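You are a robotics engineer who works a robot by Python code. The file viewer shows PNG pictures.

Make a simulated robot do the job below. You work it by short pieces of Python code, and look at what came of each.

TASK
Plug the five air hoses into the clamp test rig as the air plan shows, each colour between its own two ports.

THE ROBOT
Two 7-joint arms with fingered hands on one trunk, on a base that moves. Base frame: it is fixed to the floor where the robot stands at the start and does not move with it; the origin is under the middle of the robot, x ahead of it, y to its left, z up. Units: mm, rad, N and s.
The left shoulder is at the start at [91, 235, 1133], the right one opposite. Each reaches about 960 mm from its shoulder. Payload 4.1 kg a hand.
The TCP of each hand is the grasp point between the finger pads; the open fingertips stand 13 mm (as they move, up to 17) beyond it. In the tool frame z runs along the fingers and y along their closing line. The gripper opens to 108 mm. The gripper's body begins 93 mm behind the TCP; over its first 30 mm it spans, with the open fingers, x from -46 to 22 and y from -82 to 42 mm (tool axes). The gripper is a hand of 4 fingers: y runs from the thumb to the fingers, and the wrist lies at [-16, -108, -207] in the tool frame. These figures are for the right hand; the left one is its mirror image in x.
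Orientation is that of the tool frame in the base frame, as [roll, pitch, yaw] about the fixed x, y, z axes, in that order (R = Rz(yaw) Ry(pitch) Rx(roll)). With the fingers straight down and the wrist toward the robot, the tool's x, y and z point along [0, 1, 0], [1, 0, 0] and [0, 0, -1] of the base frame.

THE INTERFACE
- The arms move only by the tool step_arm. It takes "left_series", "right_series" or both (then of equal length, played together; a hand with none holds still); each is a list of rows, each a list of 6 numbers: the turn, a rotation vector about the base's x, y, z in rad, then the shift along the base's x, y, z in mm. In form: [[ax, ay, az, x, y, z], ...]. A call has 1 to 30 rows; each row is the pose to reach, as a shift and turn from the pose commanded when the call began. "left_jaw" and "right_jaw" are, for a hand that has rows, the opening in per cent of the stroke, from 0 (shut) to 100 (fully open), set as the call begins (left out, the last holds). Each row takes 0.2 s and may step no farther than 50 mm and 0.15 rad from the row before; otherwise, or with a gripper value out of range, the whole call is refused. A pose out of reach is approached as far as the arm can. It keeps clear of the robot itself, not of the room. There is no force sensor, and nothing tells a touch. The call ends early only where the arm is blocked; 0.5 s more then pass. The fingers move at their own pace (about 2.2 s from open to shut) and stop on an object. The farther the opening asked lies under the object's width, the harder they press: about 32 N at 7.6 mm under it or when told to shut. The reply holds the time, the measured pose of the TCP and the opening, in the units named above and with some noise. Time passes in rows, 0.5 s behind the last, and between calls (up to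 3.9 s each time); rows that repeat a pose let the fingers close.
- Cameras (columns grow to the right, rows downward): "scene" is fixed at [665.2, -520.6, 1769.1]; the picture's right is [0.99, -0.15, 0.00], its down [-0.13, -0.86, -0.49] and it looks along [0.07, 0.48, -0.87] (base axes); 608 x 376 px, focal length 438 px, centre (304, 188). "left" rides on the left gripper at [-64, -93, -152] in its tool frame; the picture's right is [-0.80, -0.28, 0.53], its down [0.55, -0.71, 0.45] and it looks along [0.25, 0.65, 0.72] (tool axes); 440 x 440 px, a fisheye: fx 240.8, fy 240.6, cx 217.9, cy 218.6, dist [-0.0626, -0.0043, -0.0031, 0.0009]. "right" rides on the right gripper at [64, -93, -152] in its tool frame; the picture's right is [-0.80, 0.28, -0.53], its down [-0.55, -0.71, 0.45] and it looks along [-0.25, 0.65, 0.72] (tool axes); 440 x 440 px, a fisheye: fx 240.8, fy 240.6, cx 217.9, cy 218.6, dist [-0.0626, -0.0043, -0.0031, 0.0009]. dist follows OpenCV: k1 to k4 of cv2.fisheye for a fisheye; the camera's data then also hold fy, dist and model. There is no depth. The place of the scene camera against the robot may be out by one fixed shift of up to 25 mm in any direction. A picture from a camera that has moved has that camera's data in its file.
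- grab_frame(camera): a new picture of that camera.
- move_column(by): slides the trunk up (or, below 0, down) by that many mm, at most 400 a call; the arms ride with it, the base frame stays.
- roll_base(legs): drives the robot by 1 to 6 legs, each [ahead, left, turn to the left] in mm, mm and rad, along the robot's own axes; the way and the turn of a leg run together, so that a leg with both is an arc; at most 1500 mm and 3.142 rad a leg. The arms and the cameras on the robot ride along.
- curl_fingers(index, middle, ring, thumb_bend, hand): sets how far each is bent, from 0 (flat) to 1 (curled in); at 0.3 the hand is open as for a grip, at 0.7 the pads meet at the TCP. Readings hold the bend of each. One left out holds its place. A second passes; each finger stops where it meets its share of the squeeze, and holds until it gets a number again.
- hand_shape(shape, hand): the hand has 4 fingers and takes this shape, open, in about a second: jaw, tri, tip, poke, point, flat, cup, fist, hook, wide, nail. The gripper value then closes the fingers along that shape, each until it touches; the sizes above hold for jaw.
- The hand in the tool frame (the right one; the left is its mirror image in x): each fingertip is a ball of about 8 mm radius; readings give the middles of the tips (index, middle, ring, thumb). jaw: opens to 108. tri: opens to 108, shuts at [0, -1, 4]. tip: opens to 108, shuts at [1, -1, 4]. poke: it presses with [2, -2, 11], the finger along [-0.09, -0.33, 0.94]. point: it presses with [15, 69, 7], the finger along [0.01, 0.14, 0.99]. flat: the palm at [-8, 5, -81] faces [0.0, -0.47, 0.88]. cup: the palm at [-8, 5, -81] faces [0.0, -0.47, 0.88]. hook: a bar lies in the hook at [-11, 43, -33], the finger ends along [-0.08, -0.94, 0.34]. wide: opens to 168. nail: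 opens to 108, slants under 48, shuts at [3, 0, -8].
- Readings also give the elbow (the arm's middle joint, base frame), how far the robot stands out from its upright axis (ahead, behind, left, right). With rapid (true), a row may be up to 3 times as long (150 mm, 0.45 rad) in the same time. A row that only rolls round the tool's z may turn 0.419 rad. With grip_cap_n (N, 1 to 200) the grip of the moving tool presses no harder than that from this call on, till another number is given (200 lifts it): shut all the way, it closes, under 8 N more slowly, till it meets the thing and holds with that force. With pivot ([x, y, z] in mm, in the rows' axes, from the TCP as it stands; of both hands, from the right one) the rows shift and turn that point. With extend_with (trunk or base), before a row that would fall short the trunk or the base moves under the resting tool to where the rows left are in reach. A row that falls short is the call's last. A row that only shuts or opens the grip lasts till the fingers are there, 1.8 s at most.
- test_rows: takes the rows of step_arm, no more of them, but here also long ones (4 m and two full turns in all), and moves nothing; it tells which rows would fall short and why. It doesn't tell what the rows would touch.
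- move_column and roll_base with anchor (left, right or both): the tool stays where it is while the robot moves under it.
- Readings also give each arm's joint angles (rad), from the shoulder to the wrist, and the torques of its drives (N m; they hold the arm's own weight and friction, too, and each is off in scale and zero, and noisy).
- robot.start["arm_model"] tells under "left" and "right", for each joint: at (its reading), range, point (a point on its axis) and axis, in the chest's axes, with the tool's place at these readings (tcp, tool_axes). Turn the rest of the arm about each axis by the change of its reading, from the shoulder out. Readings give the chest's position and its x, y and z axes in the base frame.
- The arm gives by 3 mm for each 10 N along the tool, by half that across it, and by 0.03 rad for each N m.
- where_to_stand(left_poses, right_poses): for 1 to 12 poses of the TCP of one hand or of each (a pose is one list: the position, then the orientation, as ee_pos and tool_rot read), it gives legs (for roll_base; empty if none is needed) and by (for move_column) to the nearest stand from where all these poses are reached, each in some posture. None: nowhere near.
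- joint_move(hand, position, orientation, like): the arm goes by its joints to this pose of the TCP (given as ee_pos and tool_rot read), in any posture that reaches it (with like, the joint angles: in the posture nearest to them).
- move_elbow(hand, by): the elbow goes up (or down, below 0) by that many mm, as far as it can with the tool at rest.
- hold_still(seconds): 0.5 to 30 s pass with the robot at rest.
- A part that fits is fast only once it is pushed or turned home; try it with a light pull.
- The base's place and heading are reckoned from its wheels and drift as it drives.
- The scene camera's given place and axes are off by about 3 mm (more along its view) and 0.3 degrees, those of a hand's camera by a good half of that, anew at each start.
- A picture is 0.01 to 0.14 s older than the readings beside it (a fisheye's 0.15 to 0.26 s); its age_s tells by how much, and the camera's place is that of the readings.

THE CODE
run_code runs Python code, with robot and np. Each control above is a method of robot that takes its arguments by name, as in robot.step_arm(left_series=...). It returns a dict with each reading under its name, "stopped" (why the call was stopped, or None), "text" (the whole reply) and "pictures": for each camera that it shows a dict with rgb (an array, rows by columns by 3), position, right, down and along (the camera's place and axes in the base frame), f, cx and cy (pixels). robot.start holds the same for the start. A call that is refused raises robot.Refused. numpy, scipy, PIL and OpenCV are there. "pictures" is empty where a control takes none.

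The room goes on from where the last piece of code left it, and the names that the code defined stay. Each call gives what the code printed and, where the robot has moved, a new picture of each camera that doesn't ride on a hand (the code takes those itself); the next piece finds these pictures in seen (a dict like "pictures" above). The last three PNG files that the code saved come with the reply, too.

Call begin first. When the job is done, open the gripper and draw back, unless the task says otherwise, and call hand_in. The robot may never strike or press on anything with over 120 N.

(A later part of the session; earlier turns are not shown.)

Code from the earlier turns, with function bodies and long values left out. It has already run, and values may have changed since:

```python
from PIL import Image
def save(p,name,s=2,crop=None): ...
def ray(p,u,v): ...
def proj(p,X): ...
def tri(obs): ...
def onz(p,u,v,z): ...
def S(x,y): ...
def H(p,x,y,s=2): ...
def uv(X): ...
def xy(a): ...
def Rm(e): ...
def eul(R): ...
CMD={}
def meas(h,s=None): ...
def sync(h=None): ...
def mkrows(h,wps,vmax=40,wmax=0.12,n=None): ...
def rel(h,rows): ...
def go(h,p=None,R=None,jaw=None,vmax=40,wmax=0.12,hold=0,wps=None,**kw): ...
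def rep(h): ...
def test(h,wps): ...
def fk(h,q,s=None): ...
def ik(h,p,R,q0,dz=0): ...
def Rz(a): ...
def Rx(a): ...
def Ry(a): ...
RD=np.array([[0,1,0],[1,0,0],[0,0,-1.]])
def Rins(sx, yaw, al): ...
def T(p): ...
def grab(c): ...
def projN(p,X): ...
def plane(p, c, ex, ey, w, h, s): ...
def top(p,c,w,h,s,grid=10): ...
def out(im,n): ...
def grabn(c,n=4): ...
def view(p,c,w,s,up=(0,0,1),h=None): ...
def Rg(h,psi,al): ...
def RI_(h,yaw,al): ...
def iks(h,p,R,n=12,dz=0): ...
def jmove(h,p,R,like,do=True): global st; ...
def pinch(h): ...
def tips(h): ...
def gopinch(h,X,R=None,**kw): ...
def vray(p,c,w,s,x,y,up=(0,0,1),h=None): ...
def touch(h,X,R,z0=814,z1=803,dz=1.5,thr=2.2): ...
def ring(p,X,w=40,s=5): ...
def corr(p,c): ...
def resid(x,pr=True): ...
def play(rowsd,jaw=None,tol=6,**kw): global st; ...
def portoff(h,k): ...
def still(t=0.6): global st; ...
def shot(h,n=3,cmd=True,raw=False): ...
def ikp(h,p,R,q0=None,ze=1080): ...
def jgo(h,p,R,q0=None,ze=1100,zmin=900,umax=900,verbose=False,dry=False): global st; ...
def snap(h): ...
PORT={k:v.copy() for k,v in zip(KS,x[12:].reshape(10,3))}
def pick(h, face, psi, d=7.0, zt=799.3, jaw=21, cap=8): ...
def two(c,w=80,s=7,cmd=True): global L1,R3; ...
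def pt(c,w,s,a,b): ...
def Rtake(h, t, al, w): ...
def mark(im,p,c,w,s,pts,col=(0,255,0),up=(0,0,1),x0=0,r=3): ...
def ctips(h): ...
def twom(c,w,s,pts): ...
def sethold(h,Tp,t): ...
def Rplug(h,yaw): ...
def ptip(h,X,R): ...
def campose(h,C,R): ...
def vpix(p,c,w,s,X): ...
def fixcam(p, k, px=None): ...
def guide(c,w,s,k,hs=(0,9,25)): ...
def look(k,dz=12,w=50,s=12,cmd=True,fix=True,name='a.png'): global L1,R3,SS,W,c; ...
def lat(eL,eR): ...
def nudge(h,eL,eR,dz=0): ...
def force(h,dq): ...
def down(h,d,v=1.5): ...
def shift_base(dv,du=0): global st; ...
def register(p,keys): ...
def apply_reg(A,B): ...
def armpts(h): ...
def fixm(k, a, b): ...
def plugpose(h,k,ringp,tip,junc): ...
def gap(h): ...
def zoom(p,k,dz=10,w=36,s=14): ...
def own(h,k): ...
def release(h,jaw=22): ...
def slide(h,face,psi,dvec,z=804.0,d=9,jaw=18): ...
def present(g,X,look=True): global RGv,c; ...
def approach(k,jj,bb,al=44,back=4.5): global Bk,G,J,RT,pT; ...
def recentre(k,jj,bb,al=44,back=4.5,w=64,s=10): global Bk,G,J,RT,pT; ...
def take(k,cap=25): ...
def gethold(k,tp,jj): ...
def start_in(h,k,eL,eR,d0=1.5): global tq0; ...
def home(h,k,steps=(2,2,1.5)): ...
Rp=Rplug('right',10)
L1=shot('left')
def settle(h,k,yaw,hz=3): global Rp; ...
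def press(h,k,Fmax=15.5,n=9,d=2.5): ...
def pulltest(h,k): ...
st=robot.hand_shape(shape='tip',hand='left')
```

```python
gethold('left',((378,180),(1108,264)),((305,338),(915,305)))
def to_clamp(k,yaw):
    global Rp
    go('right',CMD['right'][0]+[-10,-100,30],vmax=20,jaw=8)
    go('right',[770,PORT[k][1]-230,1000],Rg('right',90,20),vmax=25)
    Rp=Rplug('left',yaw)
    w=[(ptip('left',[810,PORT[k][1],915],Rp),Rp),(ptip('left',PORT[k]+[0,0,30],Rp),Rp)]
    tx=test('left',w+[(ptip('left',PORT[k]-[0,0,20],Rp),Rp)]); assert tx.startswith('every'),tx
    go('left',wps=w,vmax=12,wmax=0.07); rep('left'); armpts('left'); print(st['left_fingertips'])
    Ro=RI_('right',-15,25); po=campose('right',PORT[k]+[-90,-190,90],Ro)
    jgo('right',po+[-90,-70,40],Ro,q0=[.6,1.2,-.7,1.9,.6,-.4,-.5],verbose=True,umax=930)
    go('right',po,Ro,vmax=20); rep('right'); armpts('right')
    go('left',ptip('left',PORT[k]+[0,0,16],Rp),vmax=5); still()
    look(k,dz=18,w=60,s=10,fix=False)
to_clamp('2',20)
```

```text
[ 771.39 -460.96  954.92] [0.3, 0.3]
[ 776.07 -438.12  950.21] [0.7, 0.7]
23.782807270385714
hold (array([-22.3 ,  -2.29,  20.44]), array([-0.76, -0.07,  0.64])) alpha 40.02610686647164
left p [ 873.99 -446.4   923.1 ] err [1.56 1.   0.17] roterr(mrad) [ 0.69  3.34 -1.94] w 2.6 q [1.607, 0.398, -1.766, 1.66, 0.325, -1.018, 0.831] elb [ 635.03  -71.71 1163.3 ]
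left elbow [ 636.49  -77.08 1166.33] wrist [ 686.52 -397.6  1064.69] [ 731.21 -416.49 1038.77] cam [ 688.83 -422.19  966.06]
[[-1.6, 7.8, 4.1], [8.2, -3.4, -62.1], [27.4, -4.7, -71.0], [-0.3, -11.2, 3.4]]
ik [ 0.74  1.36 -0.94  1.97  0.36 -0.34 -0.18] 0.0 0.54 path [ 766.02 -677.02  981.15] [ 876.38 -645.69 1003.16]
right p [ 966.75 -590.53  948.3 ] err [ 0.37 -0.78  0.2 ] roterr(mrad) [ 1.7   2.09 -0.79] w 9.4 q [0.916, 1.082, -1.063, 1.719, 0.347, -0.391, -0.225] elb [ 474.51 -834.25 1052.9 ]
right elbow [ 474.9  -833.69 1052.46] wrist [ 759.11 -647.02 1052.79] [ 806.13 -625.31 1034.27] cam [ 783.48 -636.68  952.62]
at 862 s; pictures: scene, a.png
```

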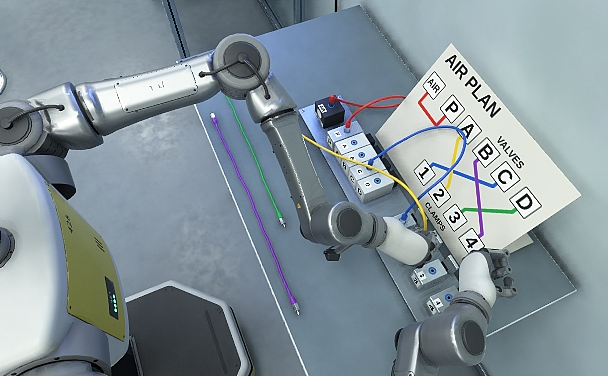

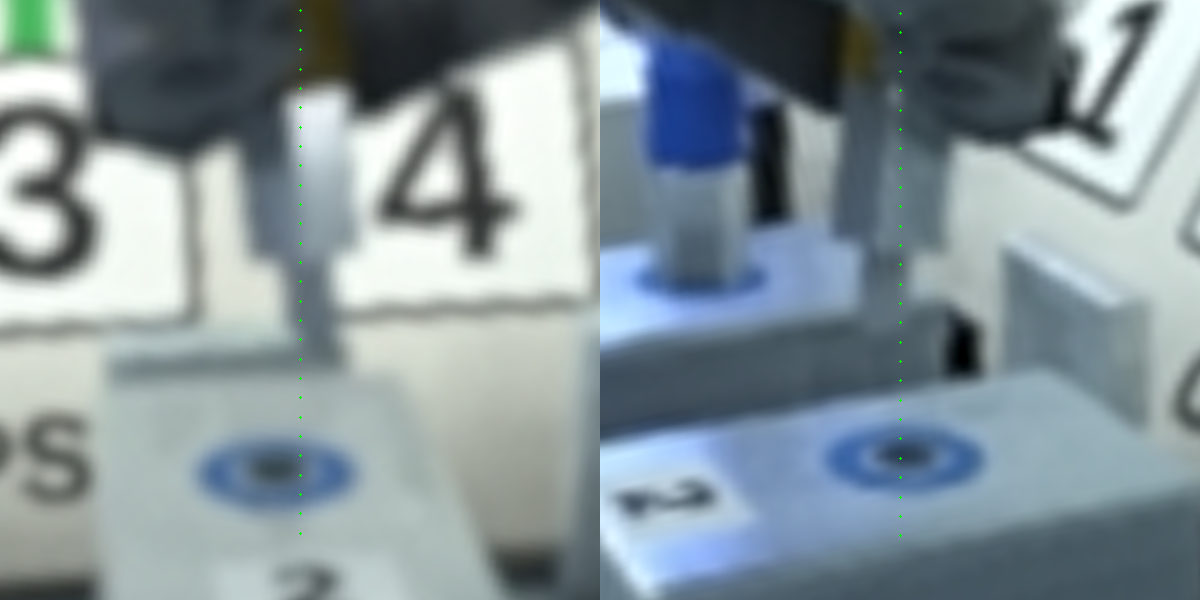

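```python
plugpose('left','2',((276,473),(905,458)),((314,338),(884,322)),((290,90),(899,75)))
settle('left','2',20)
```

```text
cam shift [ 0.09 -2.51  0.88]
cam shift [-0.59 -0.03 -0.64]
[-3.94 -3.28 16.49] [0.2, 0.2]
[-1.32 -1.35 40.82] [0.0, 0.0]
len 24.553885730023197
axis [-0.11 -0.08 -0.99]
hold (array([-25.17,  -0.8 ,  16.43]), array([-0.84, -0.04,  0.54])) alpha 32.68702884835867
at 868 s; pictures: scene, a.png
```

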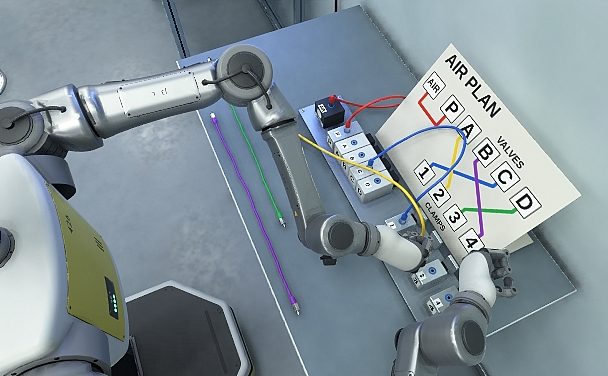

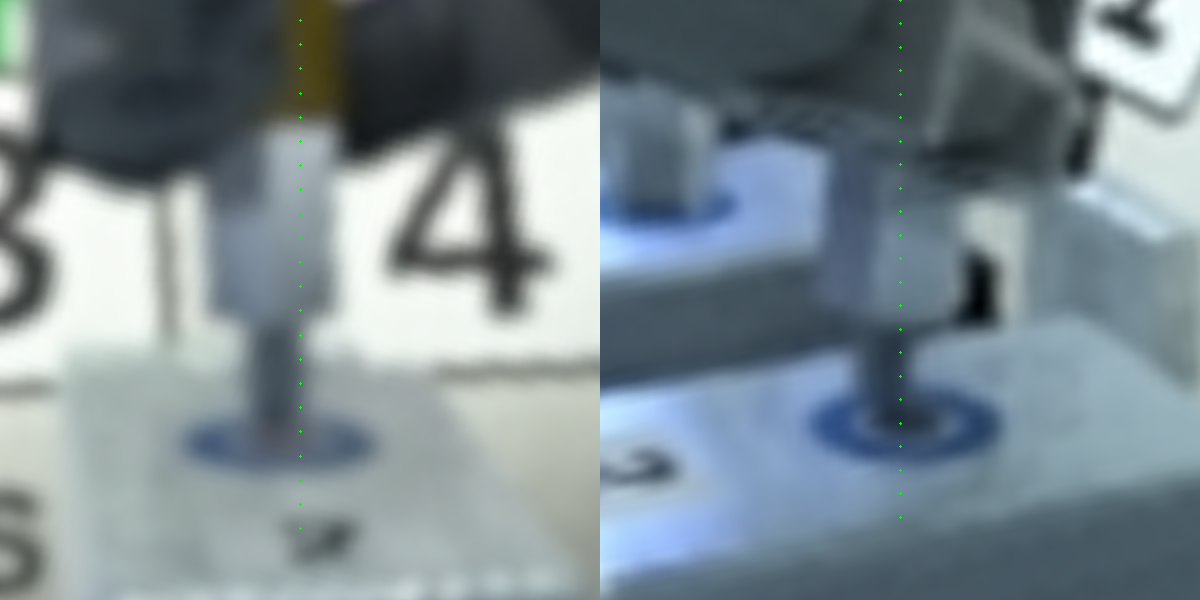

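```python
nudge('left',0,-1.6,-0.3); look('2',fix=False);
```

```text
nudge [ 1.65 -0.27 -0.3 ]
at 869 s; pictures: scene, a.png
```

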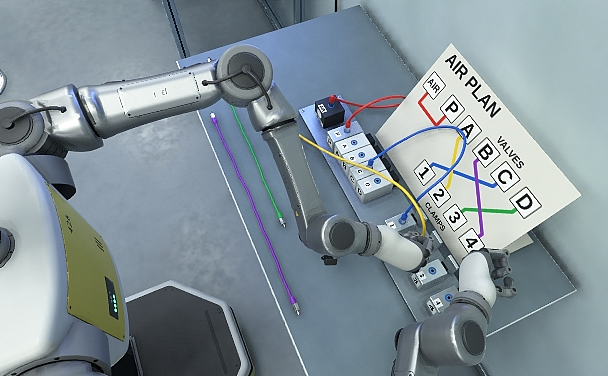

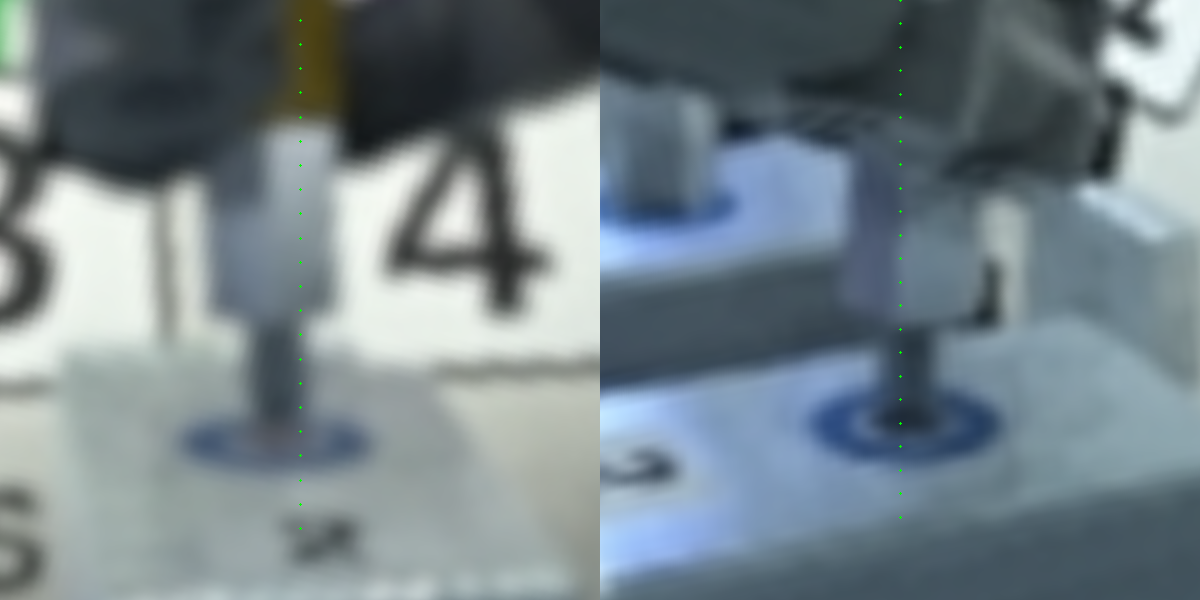

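```python
start_in('left','2',0.2,0.3)
```

```text
err [0.39 0.35 1.41] dtq [-1.81 -0.14 -1.94  1.31  0.38  0.42  0.1 ] F [-2.73  1.77 -2.12] tips [ -1.6   7.8   4.1  -0.7 -12.6   3.4]
err [ 0.61 -0.74  3.41] dtq [-3.83 -3.04 -4.81  1.24  1.12  0.89  0.19] F [-0.31 -1.31 -8.25] tips [ -1.6   7.8   4.1   0.  -12.4   3. ]
at 874 s; pictures: scene, a.png
```

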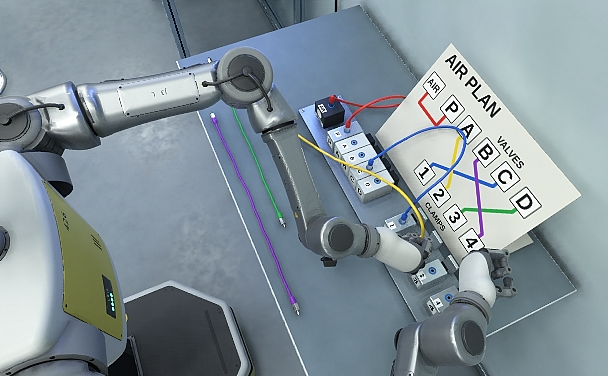

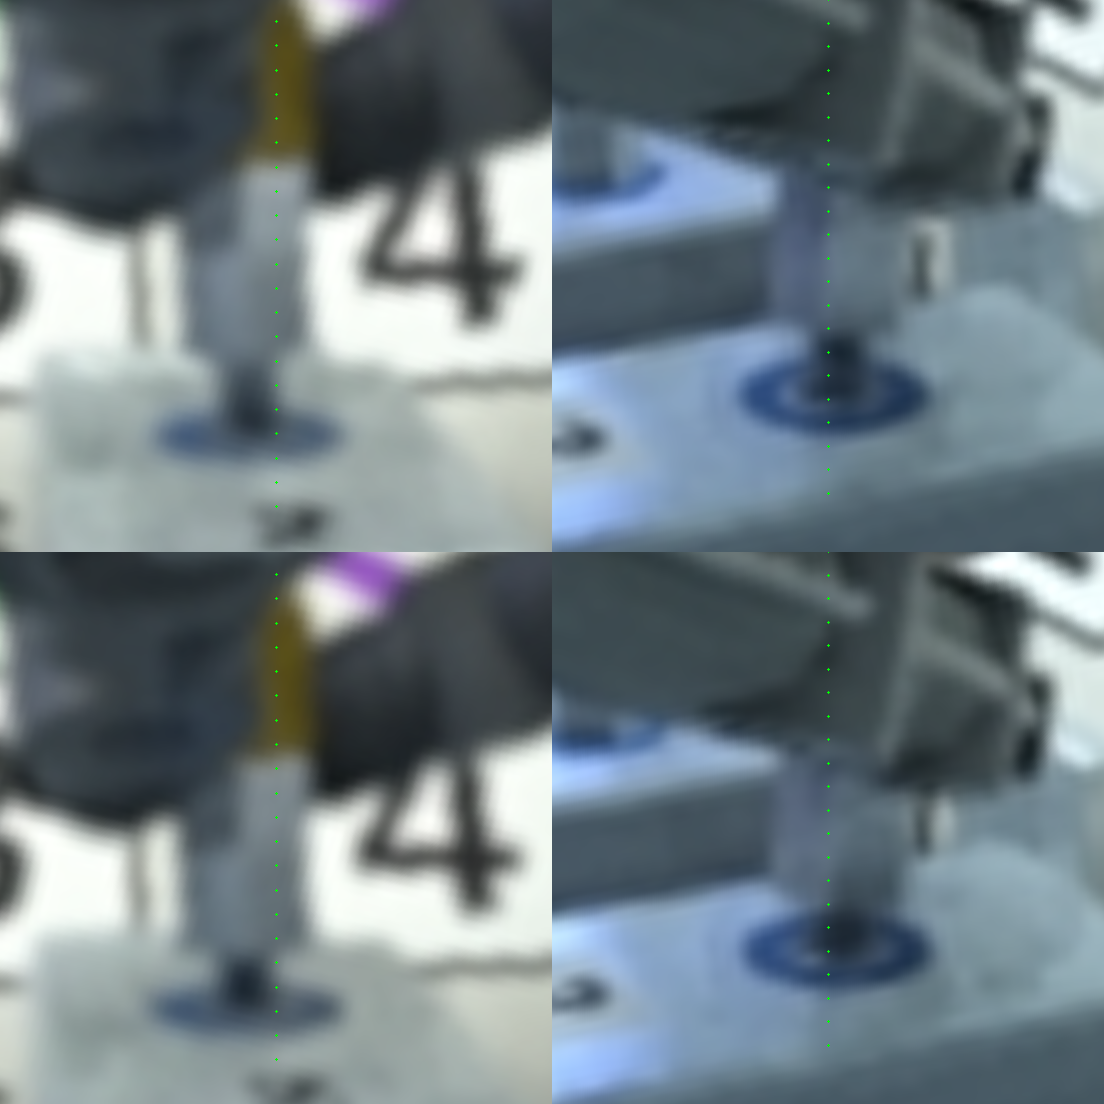

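```python
go('left',CMD['left'][0]+lat(0,0.5),vmax=1)
a=press('left','2',Fmax=16.5); out(a,'a.png')
```

```text
err [ 0.1  -1.89  5.01] dtq [-4.96 -2.71 -6.32  1.5   1.62  1.14  0.3 ] F [ -0.39  -0.44 -10.41] tips [ -1.6   7.8   4.1   0.  -12.4   3. ]
err [ 0.67 -1.32  3.11] dtq [-4.79 -3.18 -5.5   1.87  1.28  1.28  0.28] F [-1.11 -1.18 -9.61] tips [ -1.6   7.8   4.1   0.  -12.4   3. ]
err [-0.66 -1.27  4.51] dtq [-6.   -2.55 -6.73  1.42  1.8   1.36  0.35] F [  0.53  -0.75 -12.14] tips [ -1.6   7.8   4.1   0.  -12.4   3. ]
err [-1.01 -1.79  7.41] dtq [ -8.07  -3.79 -10.22   2.34   2.4    1.74   0.35] F [ -0.97   0.03 -16.24] tips [ -1.6   7.8   4.1   0.  -12.4   3. ]
err [-1.4  -0.54  7.81] dtq [ -9.3   -2.54 -10.75   1.71   2.71   1.83   0.36] F [  1.15   0.45 -18.24] tips [ -1.    7.9   3.8   0.  -12.4   3. ]
at 884 s; pictures: scene, a.png
```

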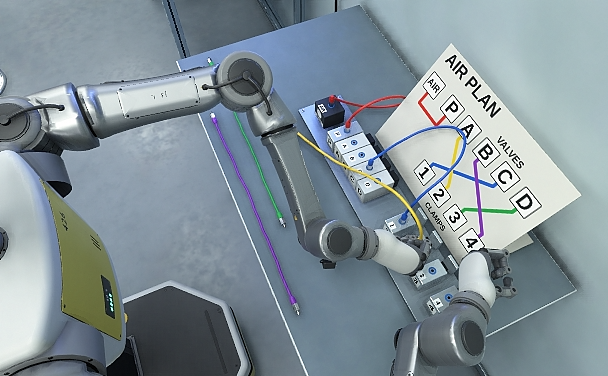

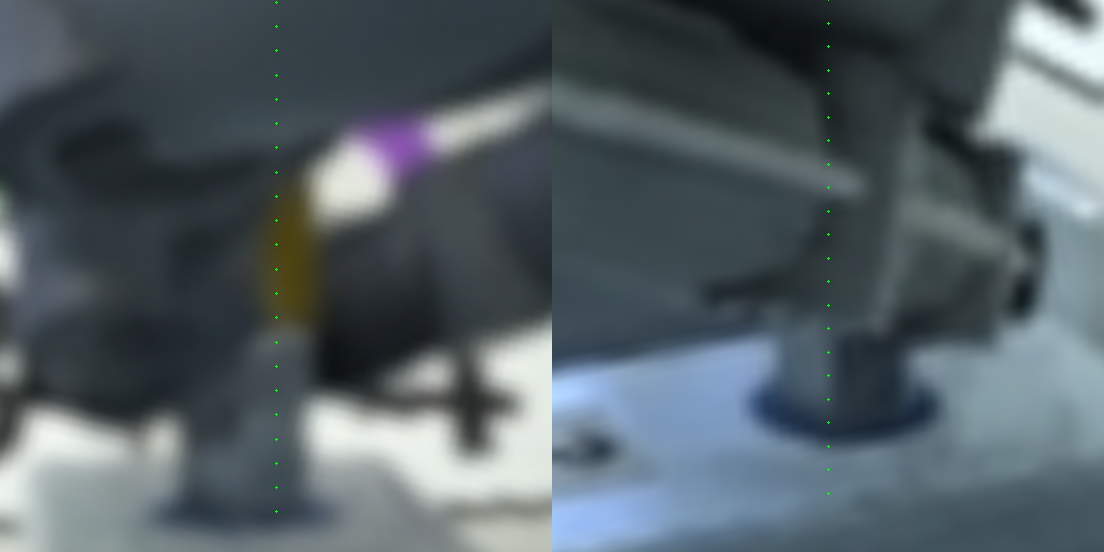

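```python
b=pulltest('left','2'); down('left',7,v=2); release('left')
d=look('2',dz=20,fix=False,w=69,s=8,name=None); out(np.vstack([b,d]),'a.png')
go('right',CMD['right'][0]+[-130,-40,50],vmax=25)
go('left',CMD['left'][0]+[-70,0,60],vmax=20)
```

```text
err [-1.34 -1.08  0.5 ] dtq [-0.67  0.1  -0.65 -0.55  0.26  0.16  0.04] F [ 2.3  -0.92 -2.12] tips [ -1.    7.9   3.8   0.  -12.4   3. ]
err [ 0.21 -0.37 -1.6 ] dtq [ 3.31  2.67  2.72 -0.66 -0.76 -0.87 -0.34] F [-1.34  2.8   7.03] tips [ -1.6   7.6   4.5   0.  -12.4   3. ]
err [ 0.33 -0.3   3.2 ] dtq [-3.88 -0.64 -3.54  0.45  1.13  0.53  0.15] F [ 0.56  0.57 -6.83] tips [ -1.6   7.6   4.5   0.  -12.4   3. ]
err [ 0.26 -0.17  0.9 ] dtq [-1.68  0.4  -1.85  0.28  0.35 -0.2  -0.04] F [-1.47  2.44 -1.68] tips [ -1.6   7.6   4.5   0.  -12.4   3. ]
at 900 s; pictures: scene, a.png
```

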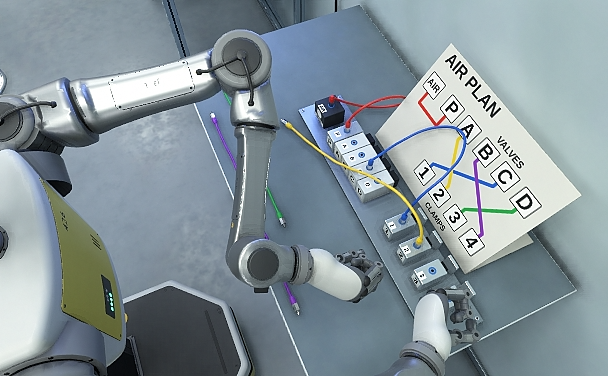

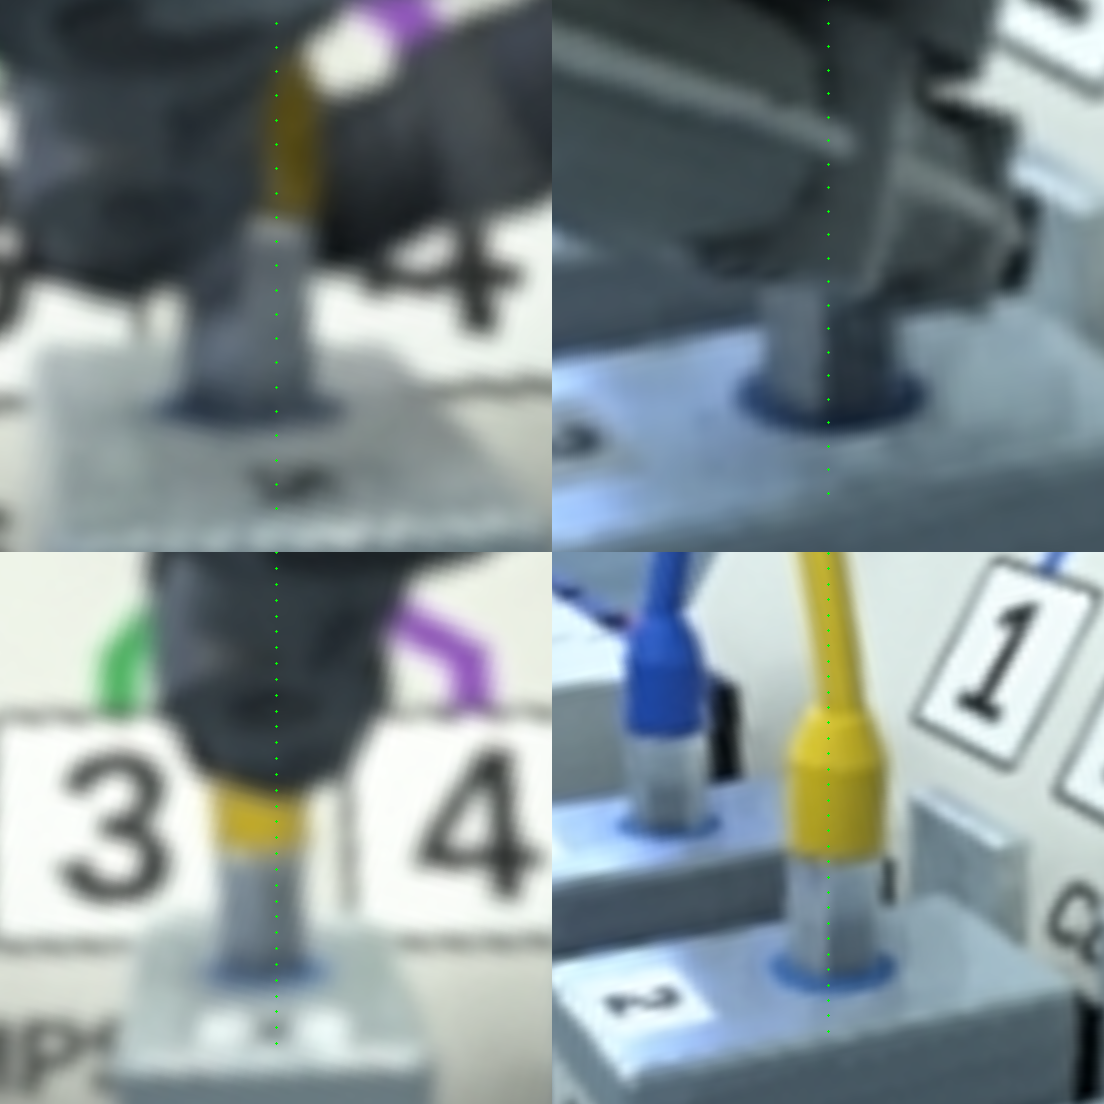

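```python
def to_free(px,py,lift):
    global L1
    S1=T(robot.grab_frame(camera='scene')['pictures']['scene']); X=onz(S1,px,py,805); print(X)
    go('left',lift,vmax=30)
    st_=robot.hand_shape(shape='nail',hand='left');go('left',jaw=20,hold=4,grip_cap_n=8)
    jgo('left',[X[0]-25,X[1]+45,960],RD,q0=[.7,1.2,-.7,2.2,.8,-1.3,1.2],verbose=True); go('left',[X[0]-20,X[1]+50,875]); still(); rep('left')
    L1=shot('left'); out(top(L1,[round(X[0]),round(X[1])-15,805.5],140,120,6),'a.png')
go('right',[760,-600,1030],vmax=30)
st=robot.hand_shape(shape='tip',hand='right'); go('right',jaw=27,hold=4,grip_cap_n=20)
to_free(284,122,[720,-300,1030])
```

```text
[756.48  27.43 805.  ]
ik [ 0.5   1.41 -0.44  2.27  0.99 -1.29  0.98] 0.0 0.24 path [ 714.04 -298.49  957.42] [ 763.19   72.43 1032.38]
left p [735.6   78.37 874.5 ] err [-0.88  0.94 -0.5 ] roterr(mrad) [ 1.   -0.6  -6.32] w 22.6 q [0.367, 1.321, -0.506, 2.225, 0.787, -1.187, 0.976] elb [ 347.53  291.84 1057.2 ]
at 915 s; pictures: scene, a.png
```

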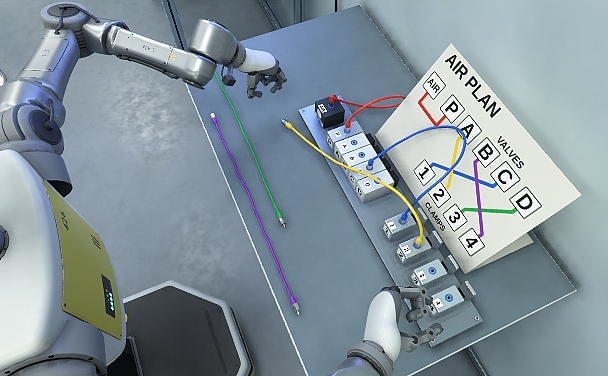

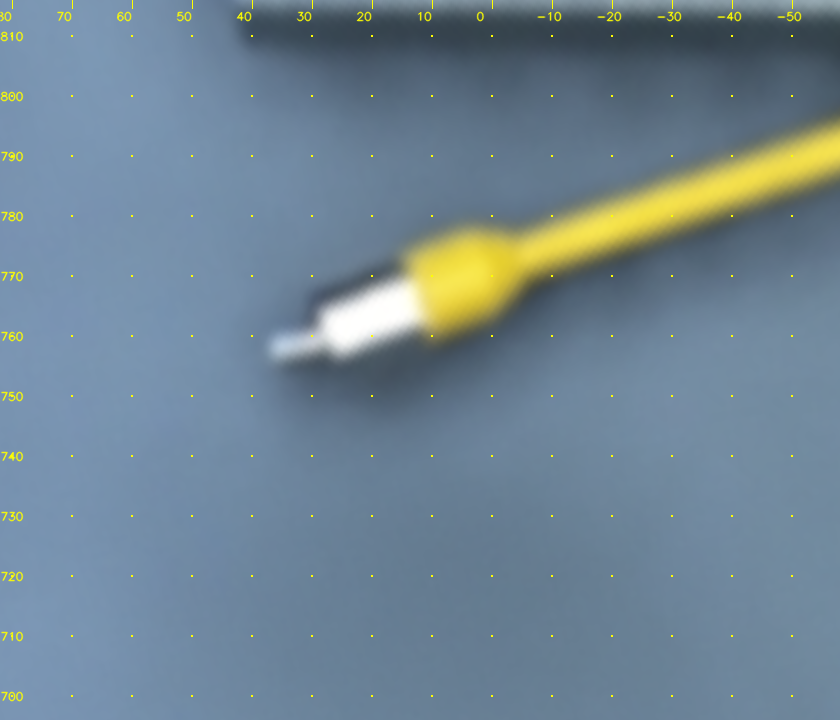

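```python
jgo('right',[700,-420,1060],Ry(20)@Rg('right',90,45),q0=[1.1,.9,-1,2,1.2,-1,1.7],verbose=True)
pick('left',(760.7,27.5),110,d=7.0,zt=799.5,jaw=20)
present('left',[765,-40,950])
```

```text
ik [ 0.95  1.14 -0.59  2.3   1.45 -1.19  1.68] 0.0 0.21 path [ 700.   -597.31 1022.95] [ 762.79 -420.   1060.  ]
left p [762.83  22.77 800.8 ] err [ 0.56 -0.41  1.3 ] roterr(mrad) [ 2.08  0.12 -3.39] w 22.7 q [0.471, 1.005, -0.71, 2.121, 0.433, -1.504, 1.335] elb [404.55 231.4  959.2 ]
dtorque [-0.8   0.4  -2.49 -0.51  0.34 -0.02 -0.04] [[781.99  27.1  808.41]
 [744.73  16.34 810.09]]
9.0 [[-3.0, 12.3, -8.5], [8.9, -4.4, -58.0], [26.1, -6.7, -65.8], [-2.1, -10.6, -9.4]]
5.1 [[-3.3, 9.8, -8.3], [9.4, -3.7, -63.7], [26.4, -4.7, -71.0], [-2.1, -9.3, -9.1]]
left p [765.63 -39.34 948.9 ] err [ 0.63  0.66 -1.1 ] roterr(mrad) [ 2.   -0.86 -1.32] w 4.4 q [0.037, 0.712, -0.435, 2.049, -1.232, -0.663, 1.744] elb [278.08 175.36 837.1 ]
left elbow [277.53 175.36 840.2 ] wrist [531.45 -23.1  920.87] [583.96 -23.11 937.24] cam [ 589.35 -104.53  915.49]
[[-3.3, 9.8, -8.3], [9.4, -3.7, -63.7], [26.4, -4.7, -71.0], [-2.1, -10.8, -7.8]]
ik [ 1.32  0.57 -1.15  1.91  1.03 -1.05  2.03] 0.0 0.61 path [ 696.33 -419.84  990.  ] [ 766.12 -160.   1062.44]
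at 932 s; pictures: scene, a.png
```

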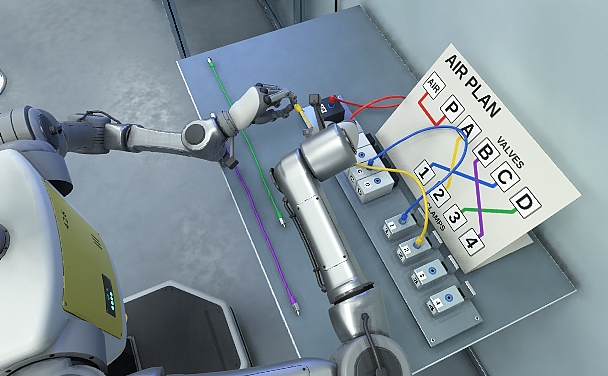

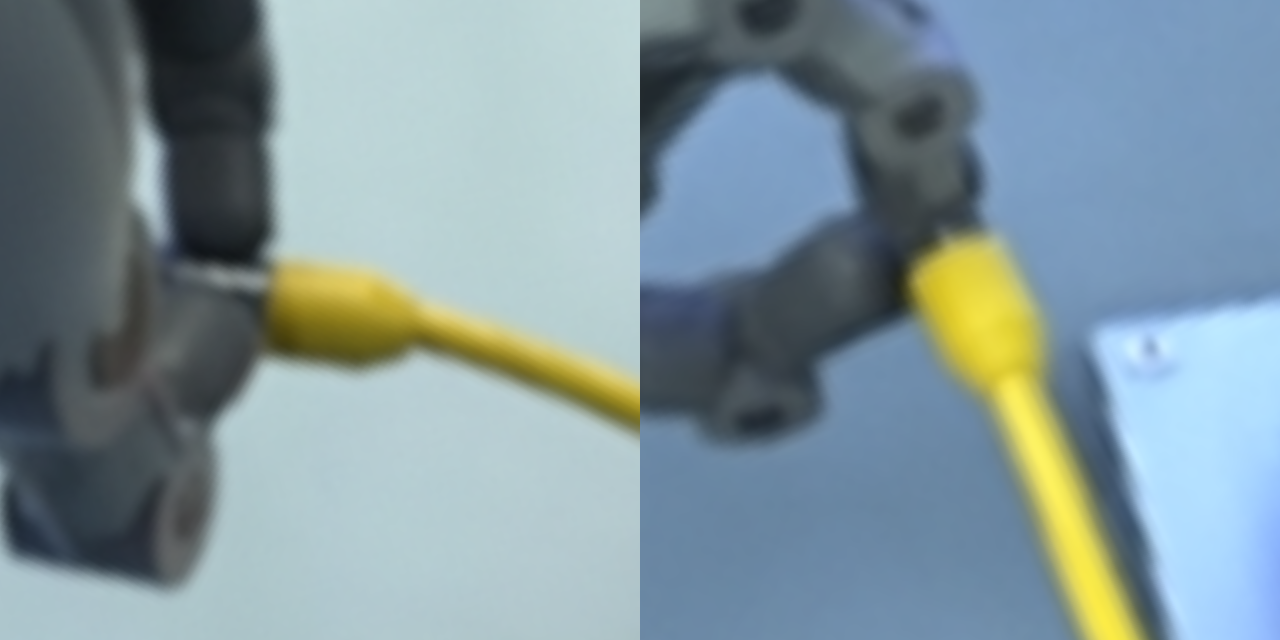

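```python
go('right',[680,-420,1120],vmax=30); still(1)
def sview(crop=(260,60,480,280),s=3):
    S=robot.grab_frame(camera='scene')['pictures']['scene']
    return np.array(Image.fromarray(np.asarray(S['rgb']).astype(np.uint8)).crop(crop).resize(((crop[2]-crop[0])*s,(crop[3]-crop[1])*s),Image.LANCZOS))
jgo('right',[690,-640,1080],Rg('right',90,20),q0=[.7,1.4,-.6,2.1,1.2,-1.1,1.2],verbose=True); still(1)
a=sview()
go('left',[765,-40,960],Ry(-20)@RD,wmax=0.07); still(1.5); b=sview()
go('left',[765,-40,960],Ry(25)@RD,wmax=0.07); still(1.5); d=sview(); rep('left')
out(np.hstack([a,b,d]),'a.png')
```

```text
ik [ 0.51  1.39 -0.04  2.3   1.44 -1.35  1.04] 0.0 0.22 path [ 675.83 -640.   1080.  ] [ 696.12 -421.65 1120.48]
left p [765.03 -41.14 960.9 ] err [ 0.03 -1.14  0.9 ] roterr(mrad) [-0.    0.26  1.68] w 4.4 q [0.998, 1.04, -0.689, 1.97, 1.311, -1.777, 1.018] elb [ 514.79  198.96 1084.2 ]
at 949 s; pictures: scene, a.png
```

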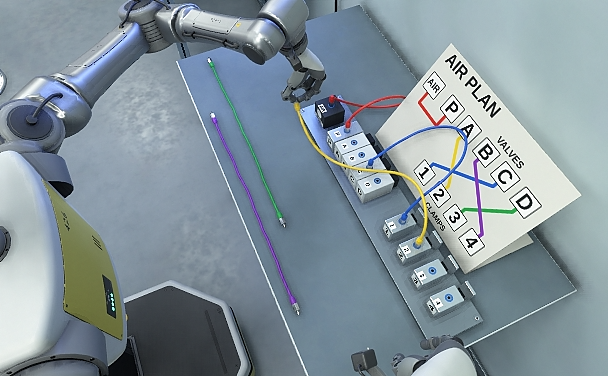

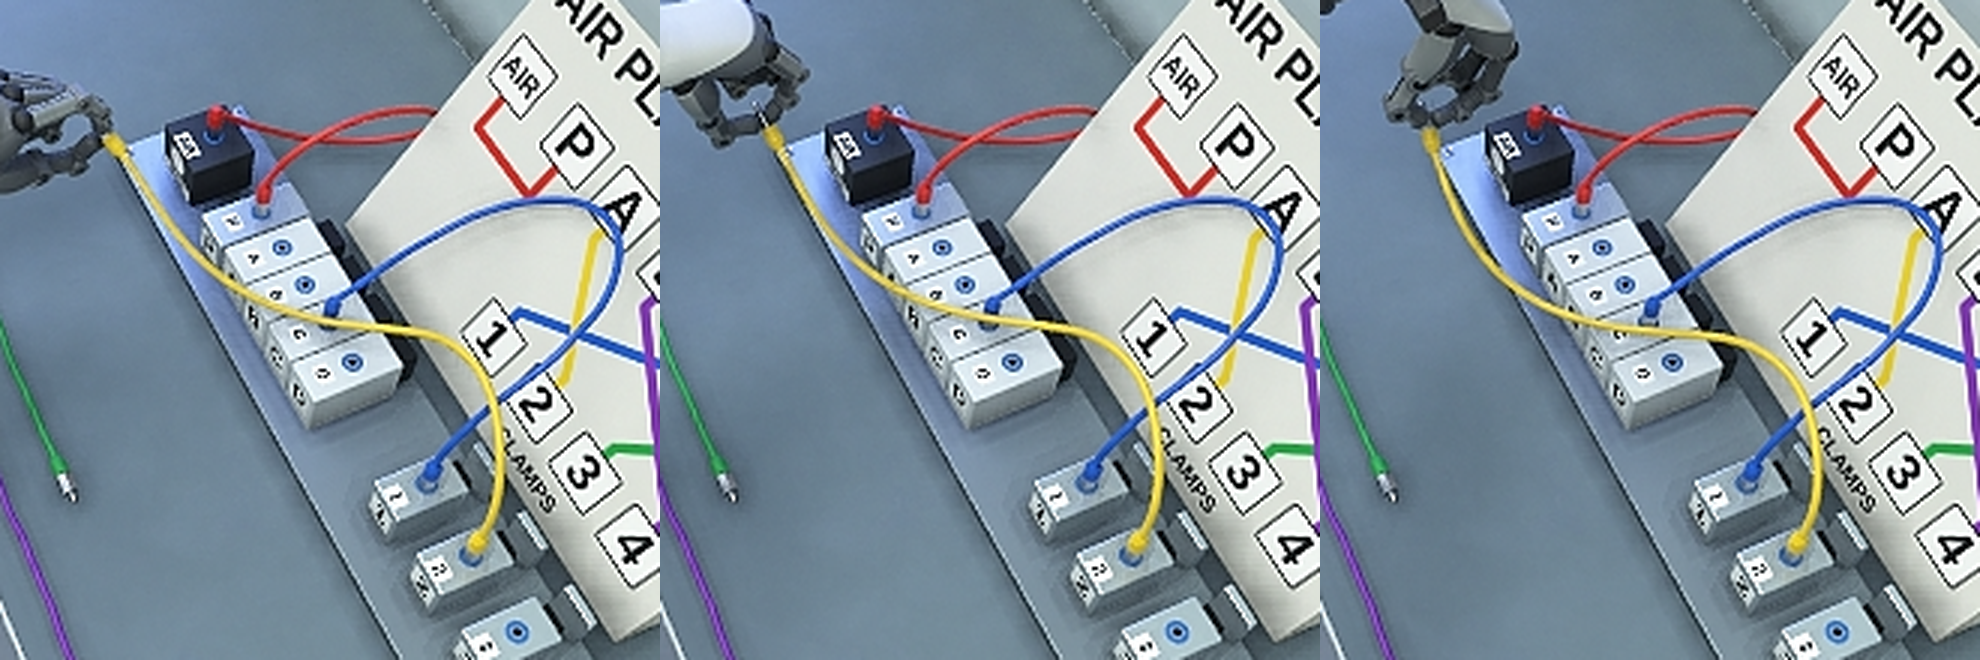

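```python
RGv=Ry(-70)@RD
go('left',[765,-40,950],RGv,wmax=0.07); rep('left'); armpts('left'); print(st['left_fingertips'])
RT=Ry(20)@Rg('right',90,45)
jgo('right',[720,-420,1100],RT,q0=[1.1,.9,-1,2,1.2,-1,1.7],verbose=True)
jgo('right',[750,-160,1010],RT,q0=[1.1,.9,-1,2,1.2,-1,1.7],verbose=True); still()
c=np.array([765,-55,948.]); out(two(c,80,8),'a.png')
```

```text
left p [764.72 -40.02 949.7 ] err [-0.28 -0.02 -0.3 ] roterr(mrad) [ 0.   -1.86  3.68] w 4.4 q [0.086, 0.817, -0.541, 2.053, -1.223, -0.787, 1.815] elb [292.95 203.93 866.6 ]
left elbow [292.81 200.6  866.36] wrist [529.85 -26.16 919.02] [582.35 -25.8  935.41] cam [ 589.35 -104.53  915.49]
[[-3.3, 9.8, -8.3], [9.4, -3.7, -63.7], [26.4, -4.7, -71.0], [-1.9, -10.1, -9.5]]
ik [ 1.02  1.08 -0.52  2.21  1.52 -1.3   1.66] 0.0 0.31 path [ 685.15 -639.93 1081.24] [ 720.76 -420.   1100.  ]
ik [ 1.31  0.57 -1.1   1.96  1.03 -1.12  2.04] 0.0 0.56 path [ 714.11 -419.74 1010.  ] [ 759.11 -160.   1101.78]
at 959 s; pictures: scene, a.png
```

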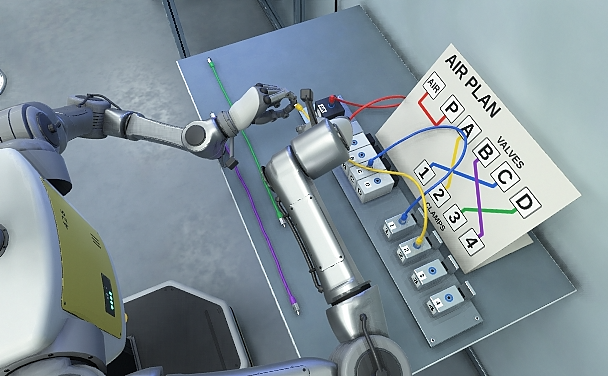

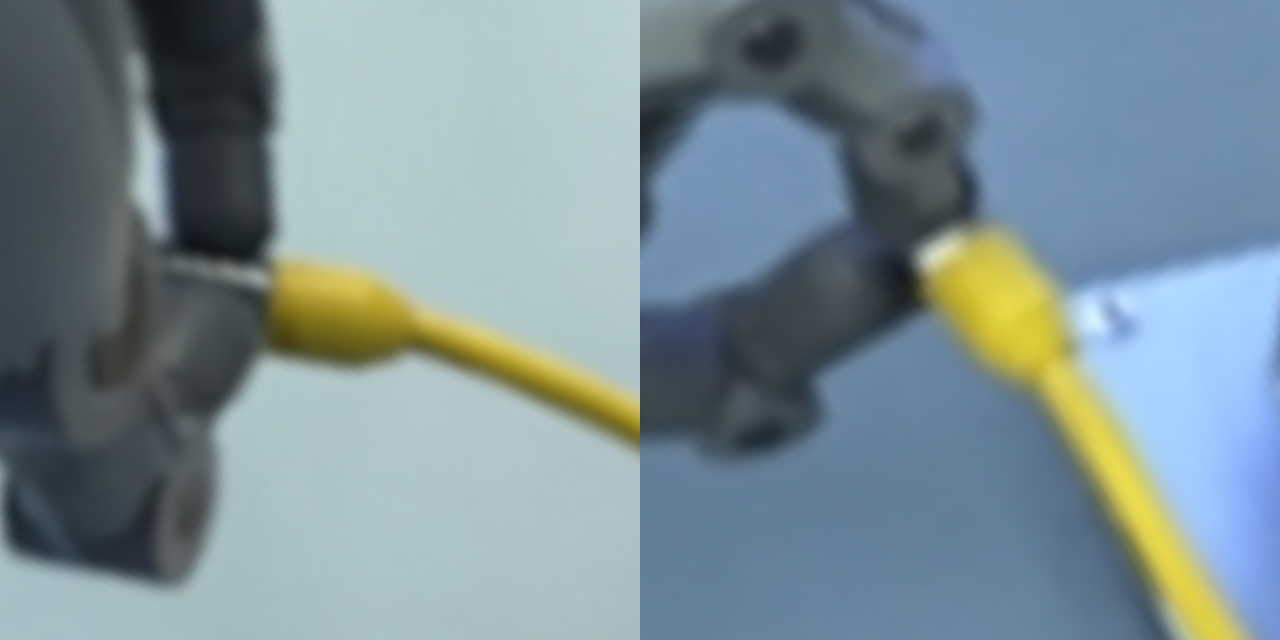

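```python
approach('right',((272,307),(965,260)),((415,328),(1048,368)),al=40,back=6.0)
```

```text
[767.6  -47.88 950.55] [0.0, 0.0]
[773.5  -65.16 948.07] [0.1, 0.1]
t [-0.32  0.94  0.13] 18.4232863948219
right p [771.37 -54.21 949.5 ] err [-1.04  1.16 -1.49] roterr(mrad) [0.17 3.3  0.84] w 29.8 q [1.321, 0.29, -1.11, 1.506, 1.292, -0.904, 1.436] elb [ 619.42 -540.39 1068.5 ]
at 964 s; pictures: scene, a.png
```

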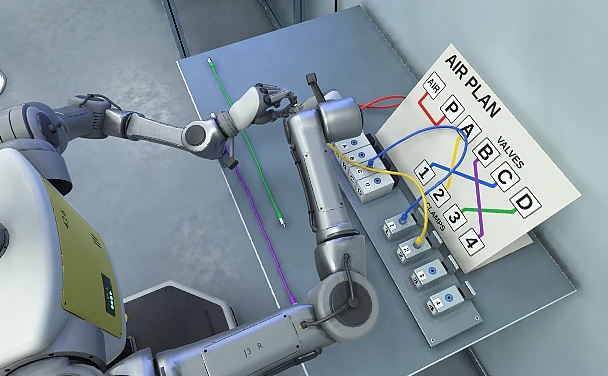

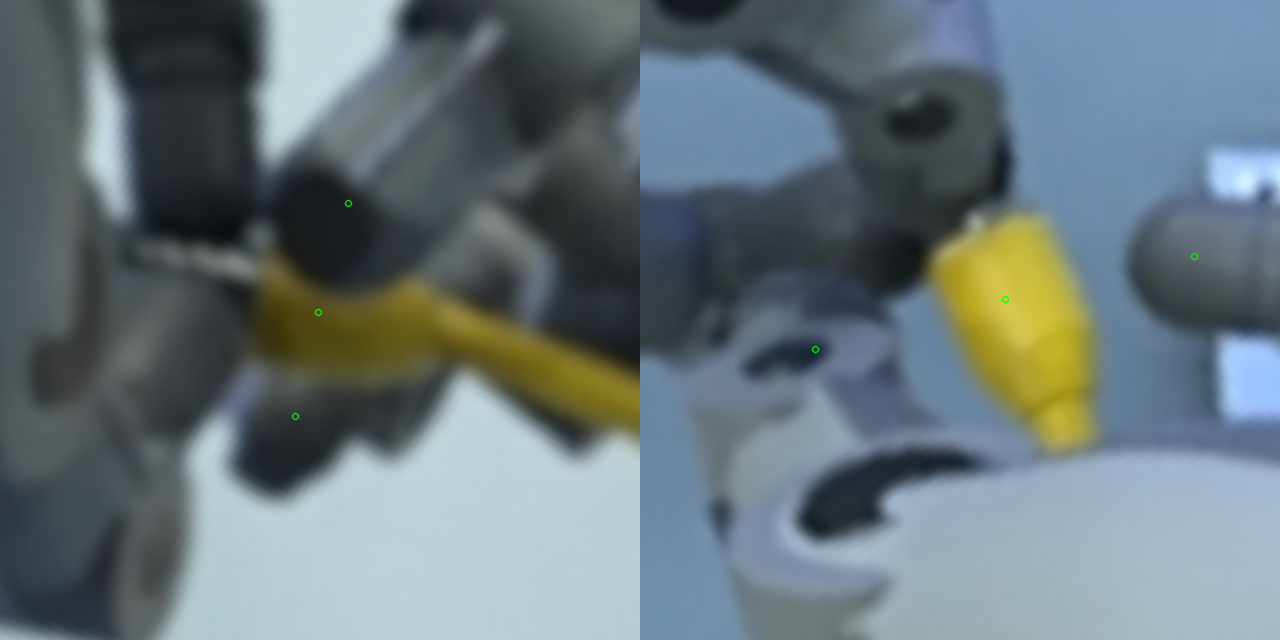

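```python
c=take('right',cap=28)
```

```text
6.5 [[2.3, 9.7, 3.5], [-9.2, -3.5, -62.7], [-27.8, -3.8, -70.9], [0.9, -10.6, 2.0]]
6.5 [[2.3, 9.7, 3.5], [-9.2, -3.5, -62.7], [-27.8, -3.8, -70.9], [0.9, -10.6, 2.0]]
at 972 s; pictures: scene, a.png
```

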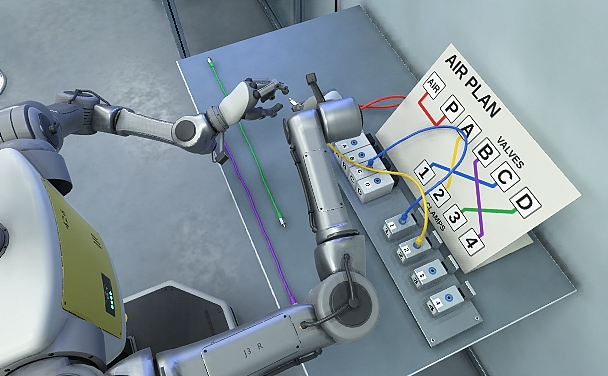

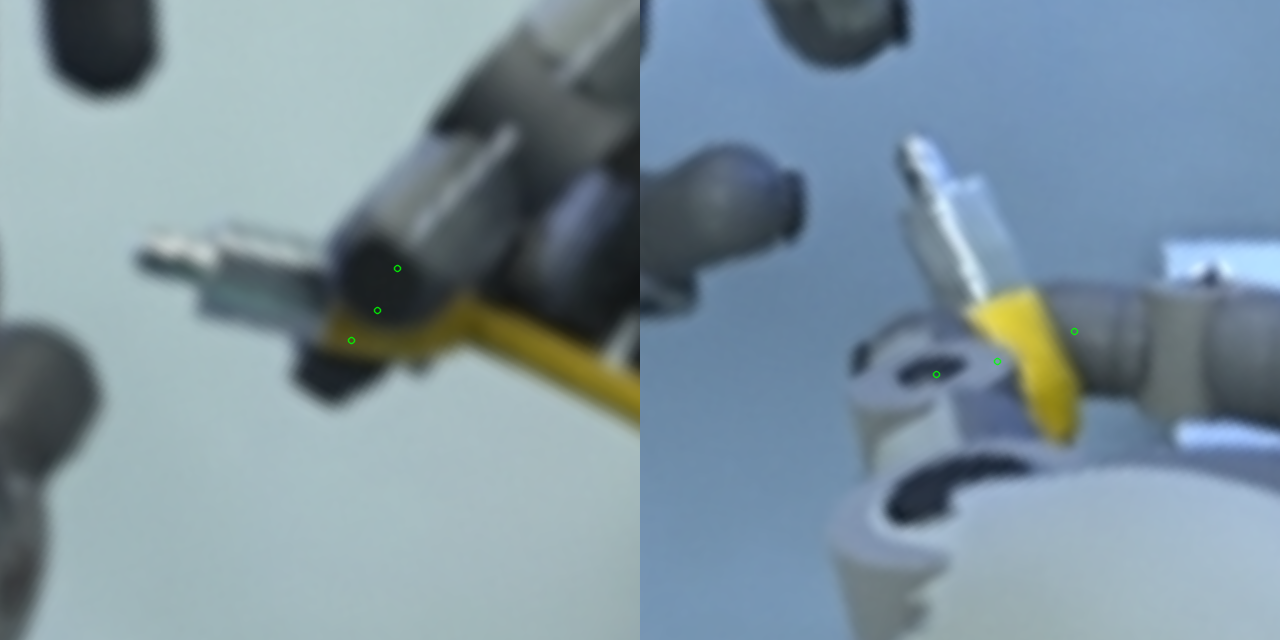

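```python
gethold('right',((138,255),(912,137)),((332,295),(990,308)))
print(CMD['left'],CMD['right'])
import inspect
```

```text
[759.   -25.02 956.01] [0.0, 0.0]
[768.73 -47.58 951.86] [0.2, 0.2]
24.914914463306907
hold (array([25.32, -2.89, 21.83]), array([ 0.77, -0.08,  0.64])) alpha 39.50360967116503
(array([748.09, -22.  , 956.16]), array([[ 0.  ,  0.34,  0.94],
       [ 1.  ,  0.  ,  0.  ],
       [ 0.  ,  0.94, -0.34]])) (array([772.41, -55.37, 950.99]), array([[-0.02,  0.88, -0.47],
       [ 0.71,  0.35,  0.62],
       [ 0.71, -0.32, -0.63]]))
at 972 s; pictures: none, as the robot has not moved
```

```python
go('left',CMD['left'][0]+[-10,100,30],vmax=20,jaw=8)
go('left',[740,130,1000],Rg('left',-90,20),vmax=25); still()
sview()
print(PORT)
```

```text
{'AIR': array([879.88, -19.54, 861.25]), 'P': array([ 877.96, -109.17,  861.49]), 'A': array([ 877.51, -149.16,  861.49]), 'B': array([ 876.98, -189.11,  861.48]), 'C': array([ 876.45, -229.05,  861.6 ]), 'D': array([ 876.07, -269.1 ,  861.63]), '1': array([ 874.46, -383.9 ,  862.1 ]), '2': array([ 873.48, -446.68,  862.62]), '3': array([ 872.59, -509.18,  862.74]), '4': array([ 871.66, -571.72,  862.81])}
at 977 s; pictures: scene
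```

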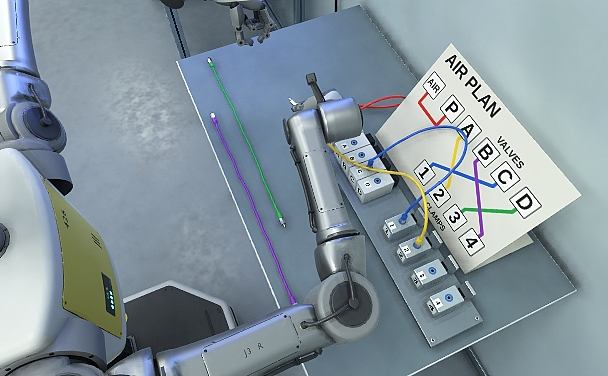

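```python
Rp=Rplug('right',10)
from scipy.spatial.transform import Rotation as Rot, Slerp
R0=CMD['right'][1]
sl=Slerp([0,1],Rot.from_matrix([R0,Rp]))
print(np.degrees(np.linalg.norm(Rot.from_matrix(Rp@R0.T).as_rotvec())), Rot.from_matrix(Rp@R0.T).as_rotvec())
def wp(X,f): 
    R=sl(f).as_matrix(); return (ptip('right',X,R),R)
w=[wp([800,-90,1080],0.35),wp([870,-160,1170],0.7),wp([935,-170,1140],1),wp([935,-160,1030],1),wp(PORT['A']+[0,0,110],1),wp(PORT['A']+[0,0,30],1)]
print(test('right',w))
for p,R in w: print(p, np.linalg.norm(p-PORT['2']))
L1=shot('left'); out(np.asarray(L1['rgb']).astype(np.uint8),'a.png'); out(sview(),'b.png')
```

```text
126.1365722787735 [-0.68 -1.76  1.14]
every row is in reach
right fingertips at the last pose, as now bent (base frame): [[883.0, 100.0, 922.0], [847.0, 68.0, 972.0], [854.0, 68.0, 991.0], [890.0, 80.0, 922.0]]
[ 821.79 -111.98 1092.96] 409.5699281518893
[ 884.79 -169.09 1198.71] 436.04959871908983
[ 934.35 -169.98 1173.55] 420.64788830680425
[ 934.35 -159.98 1063.55] 355.3504509052291
[ 876.87 -149.13 1005.04] 329.8900148397227
[ 876.87 -149.13  925.04] 304.0391997605192
at 977 s; pictures: scene, a.png, b.png
```

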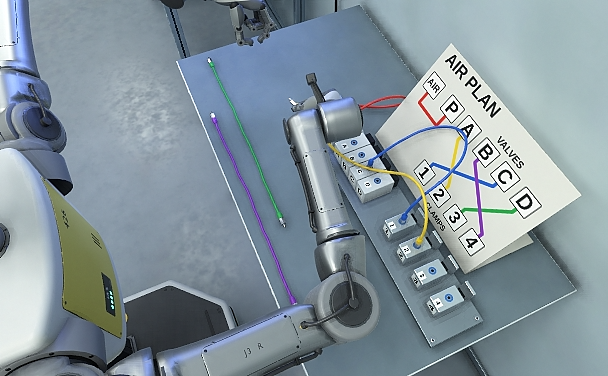

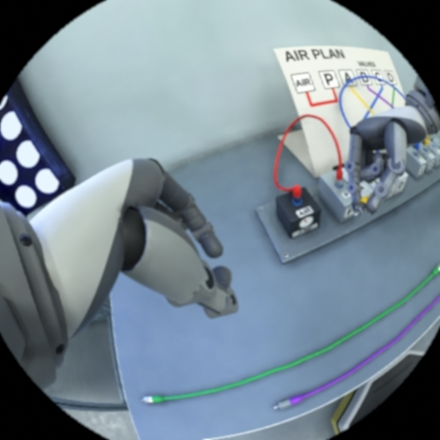

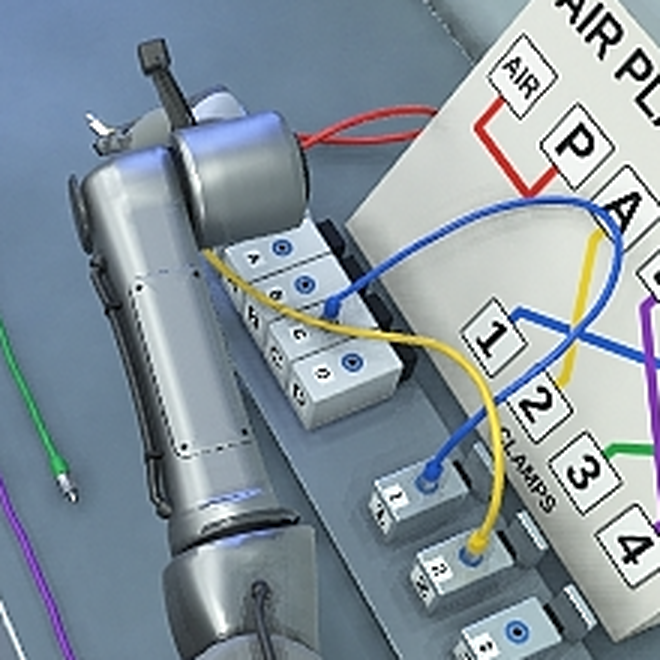

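```python
go('right',wps=w[:3],vmax=15,wmax=0.07); still(); rep('right'); print(st['right_fingertips'])
L1=shot('left'); out(np.asarray(L1['rgb']).astype(np.uint8),'a.png')
```

```text
right p [ 934.79 -171.03 1173.  ] err [ 0.44 -1.06 -0.55] roterr(mrad) [ 1.38  0.25 -2.43] w 6.4 q [1.658, 0.541, -1.145, 1.489, 1.196, -0.73, -0.464] elb [ 617.07 -590.38 1219.1 ]
[[2.3, 9.7, 3.5], [-9.5, -3.5, -64.3], [-27.8, -3.8, -70.9], [1.2, -12.0, 2.6]]
at 986 s; pictures: scene, a.png
```

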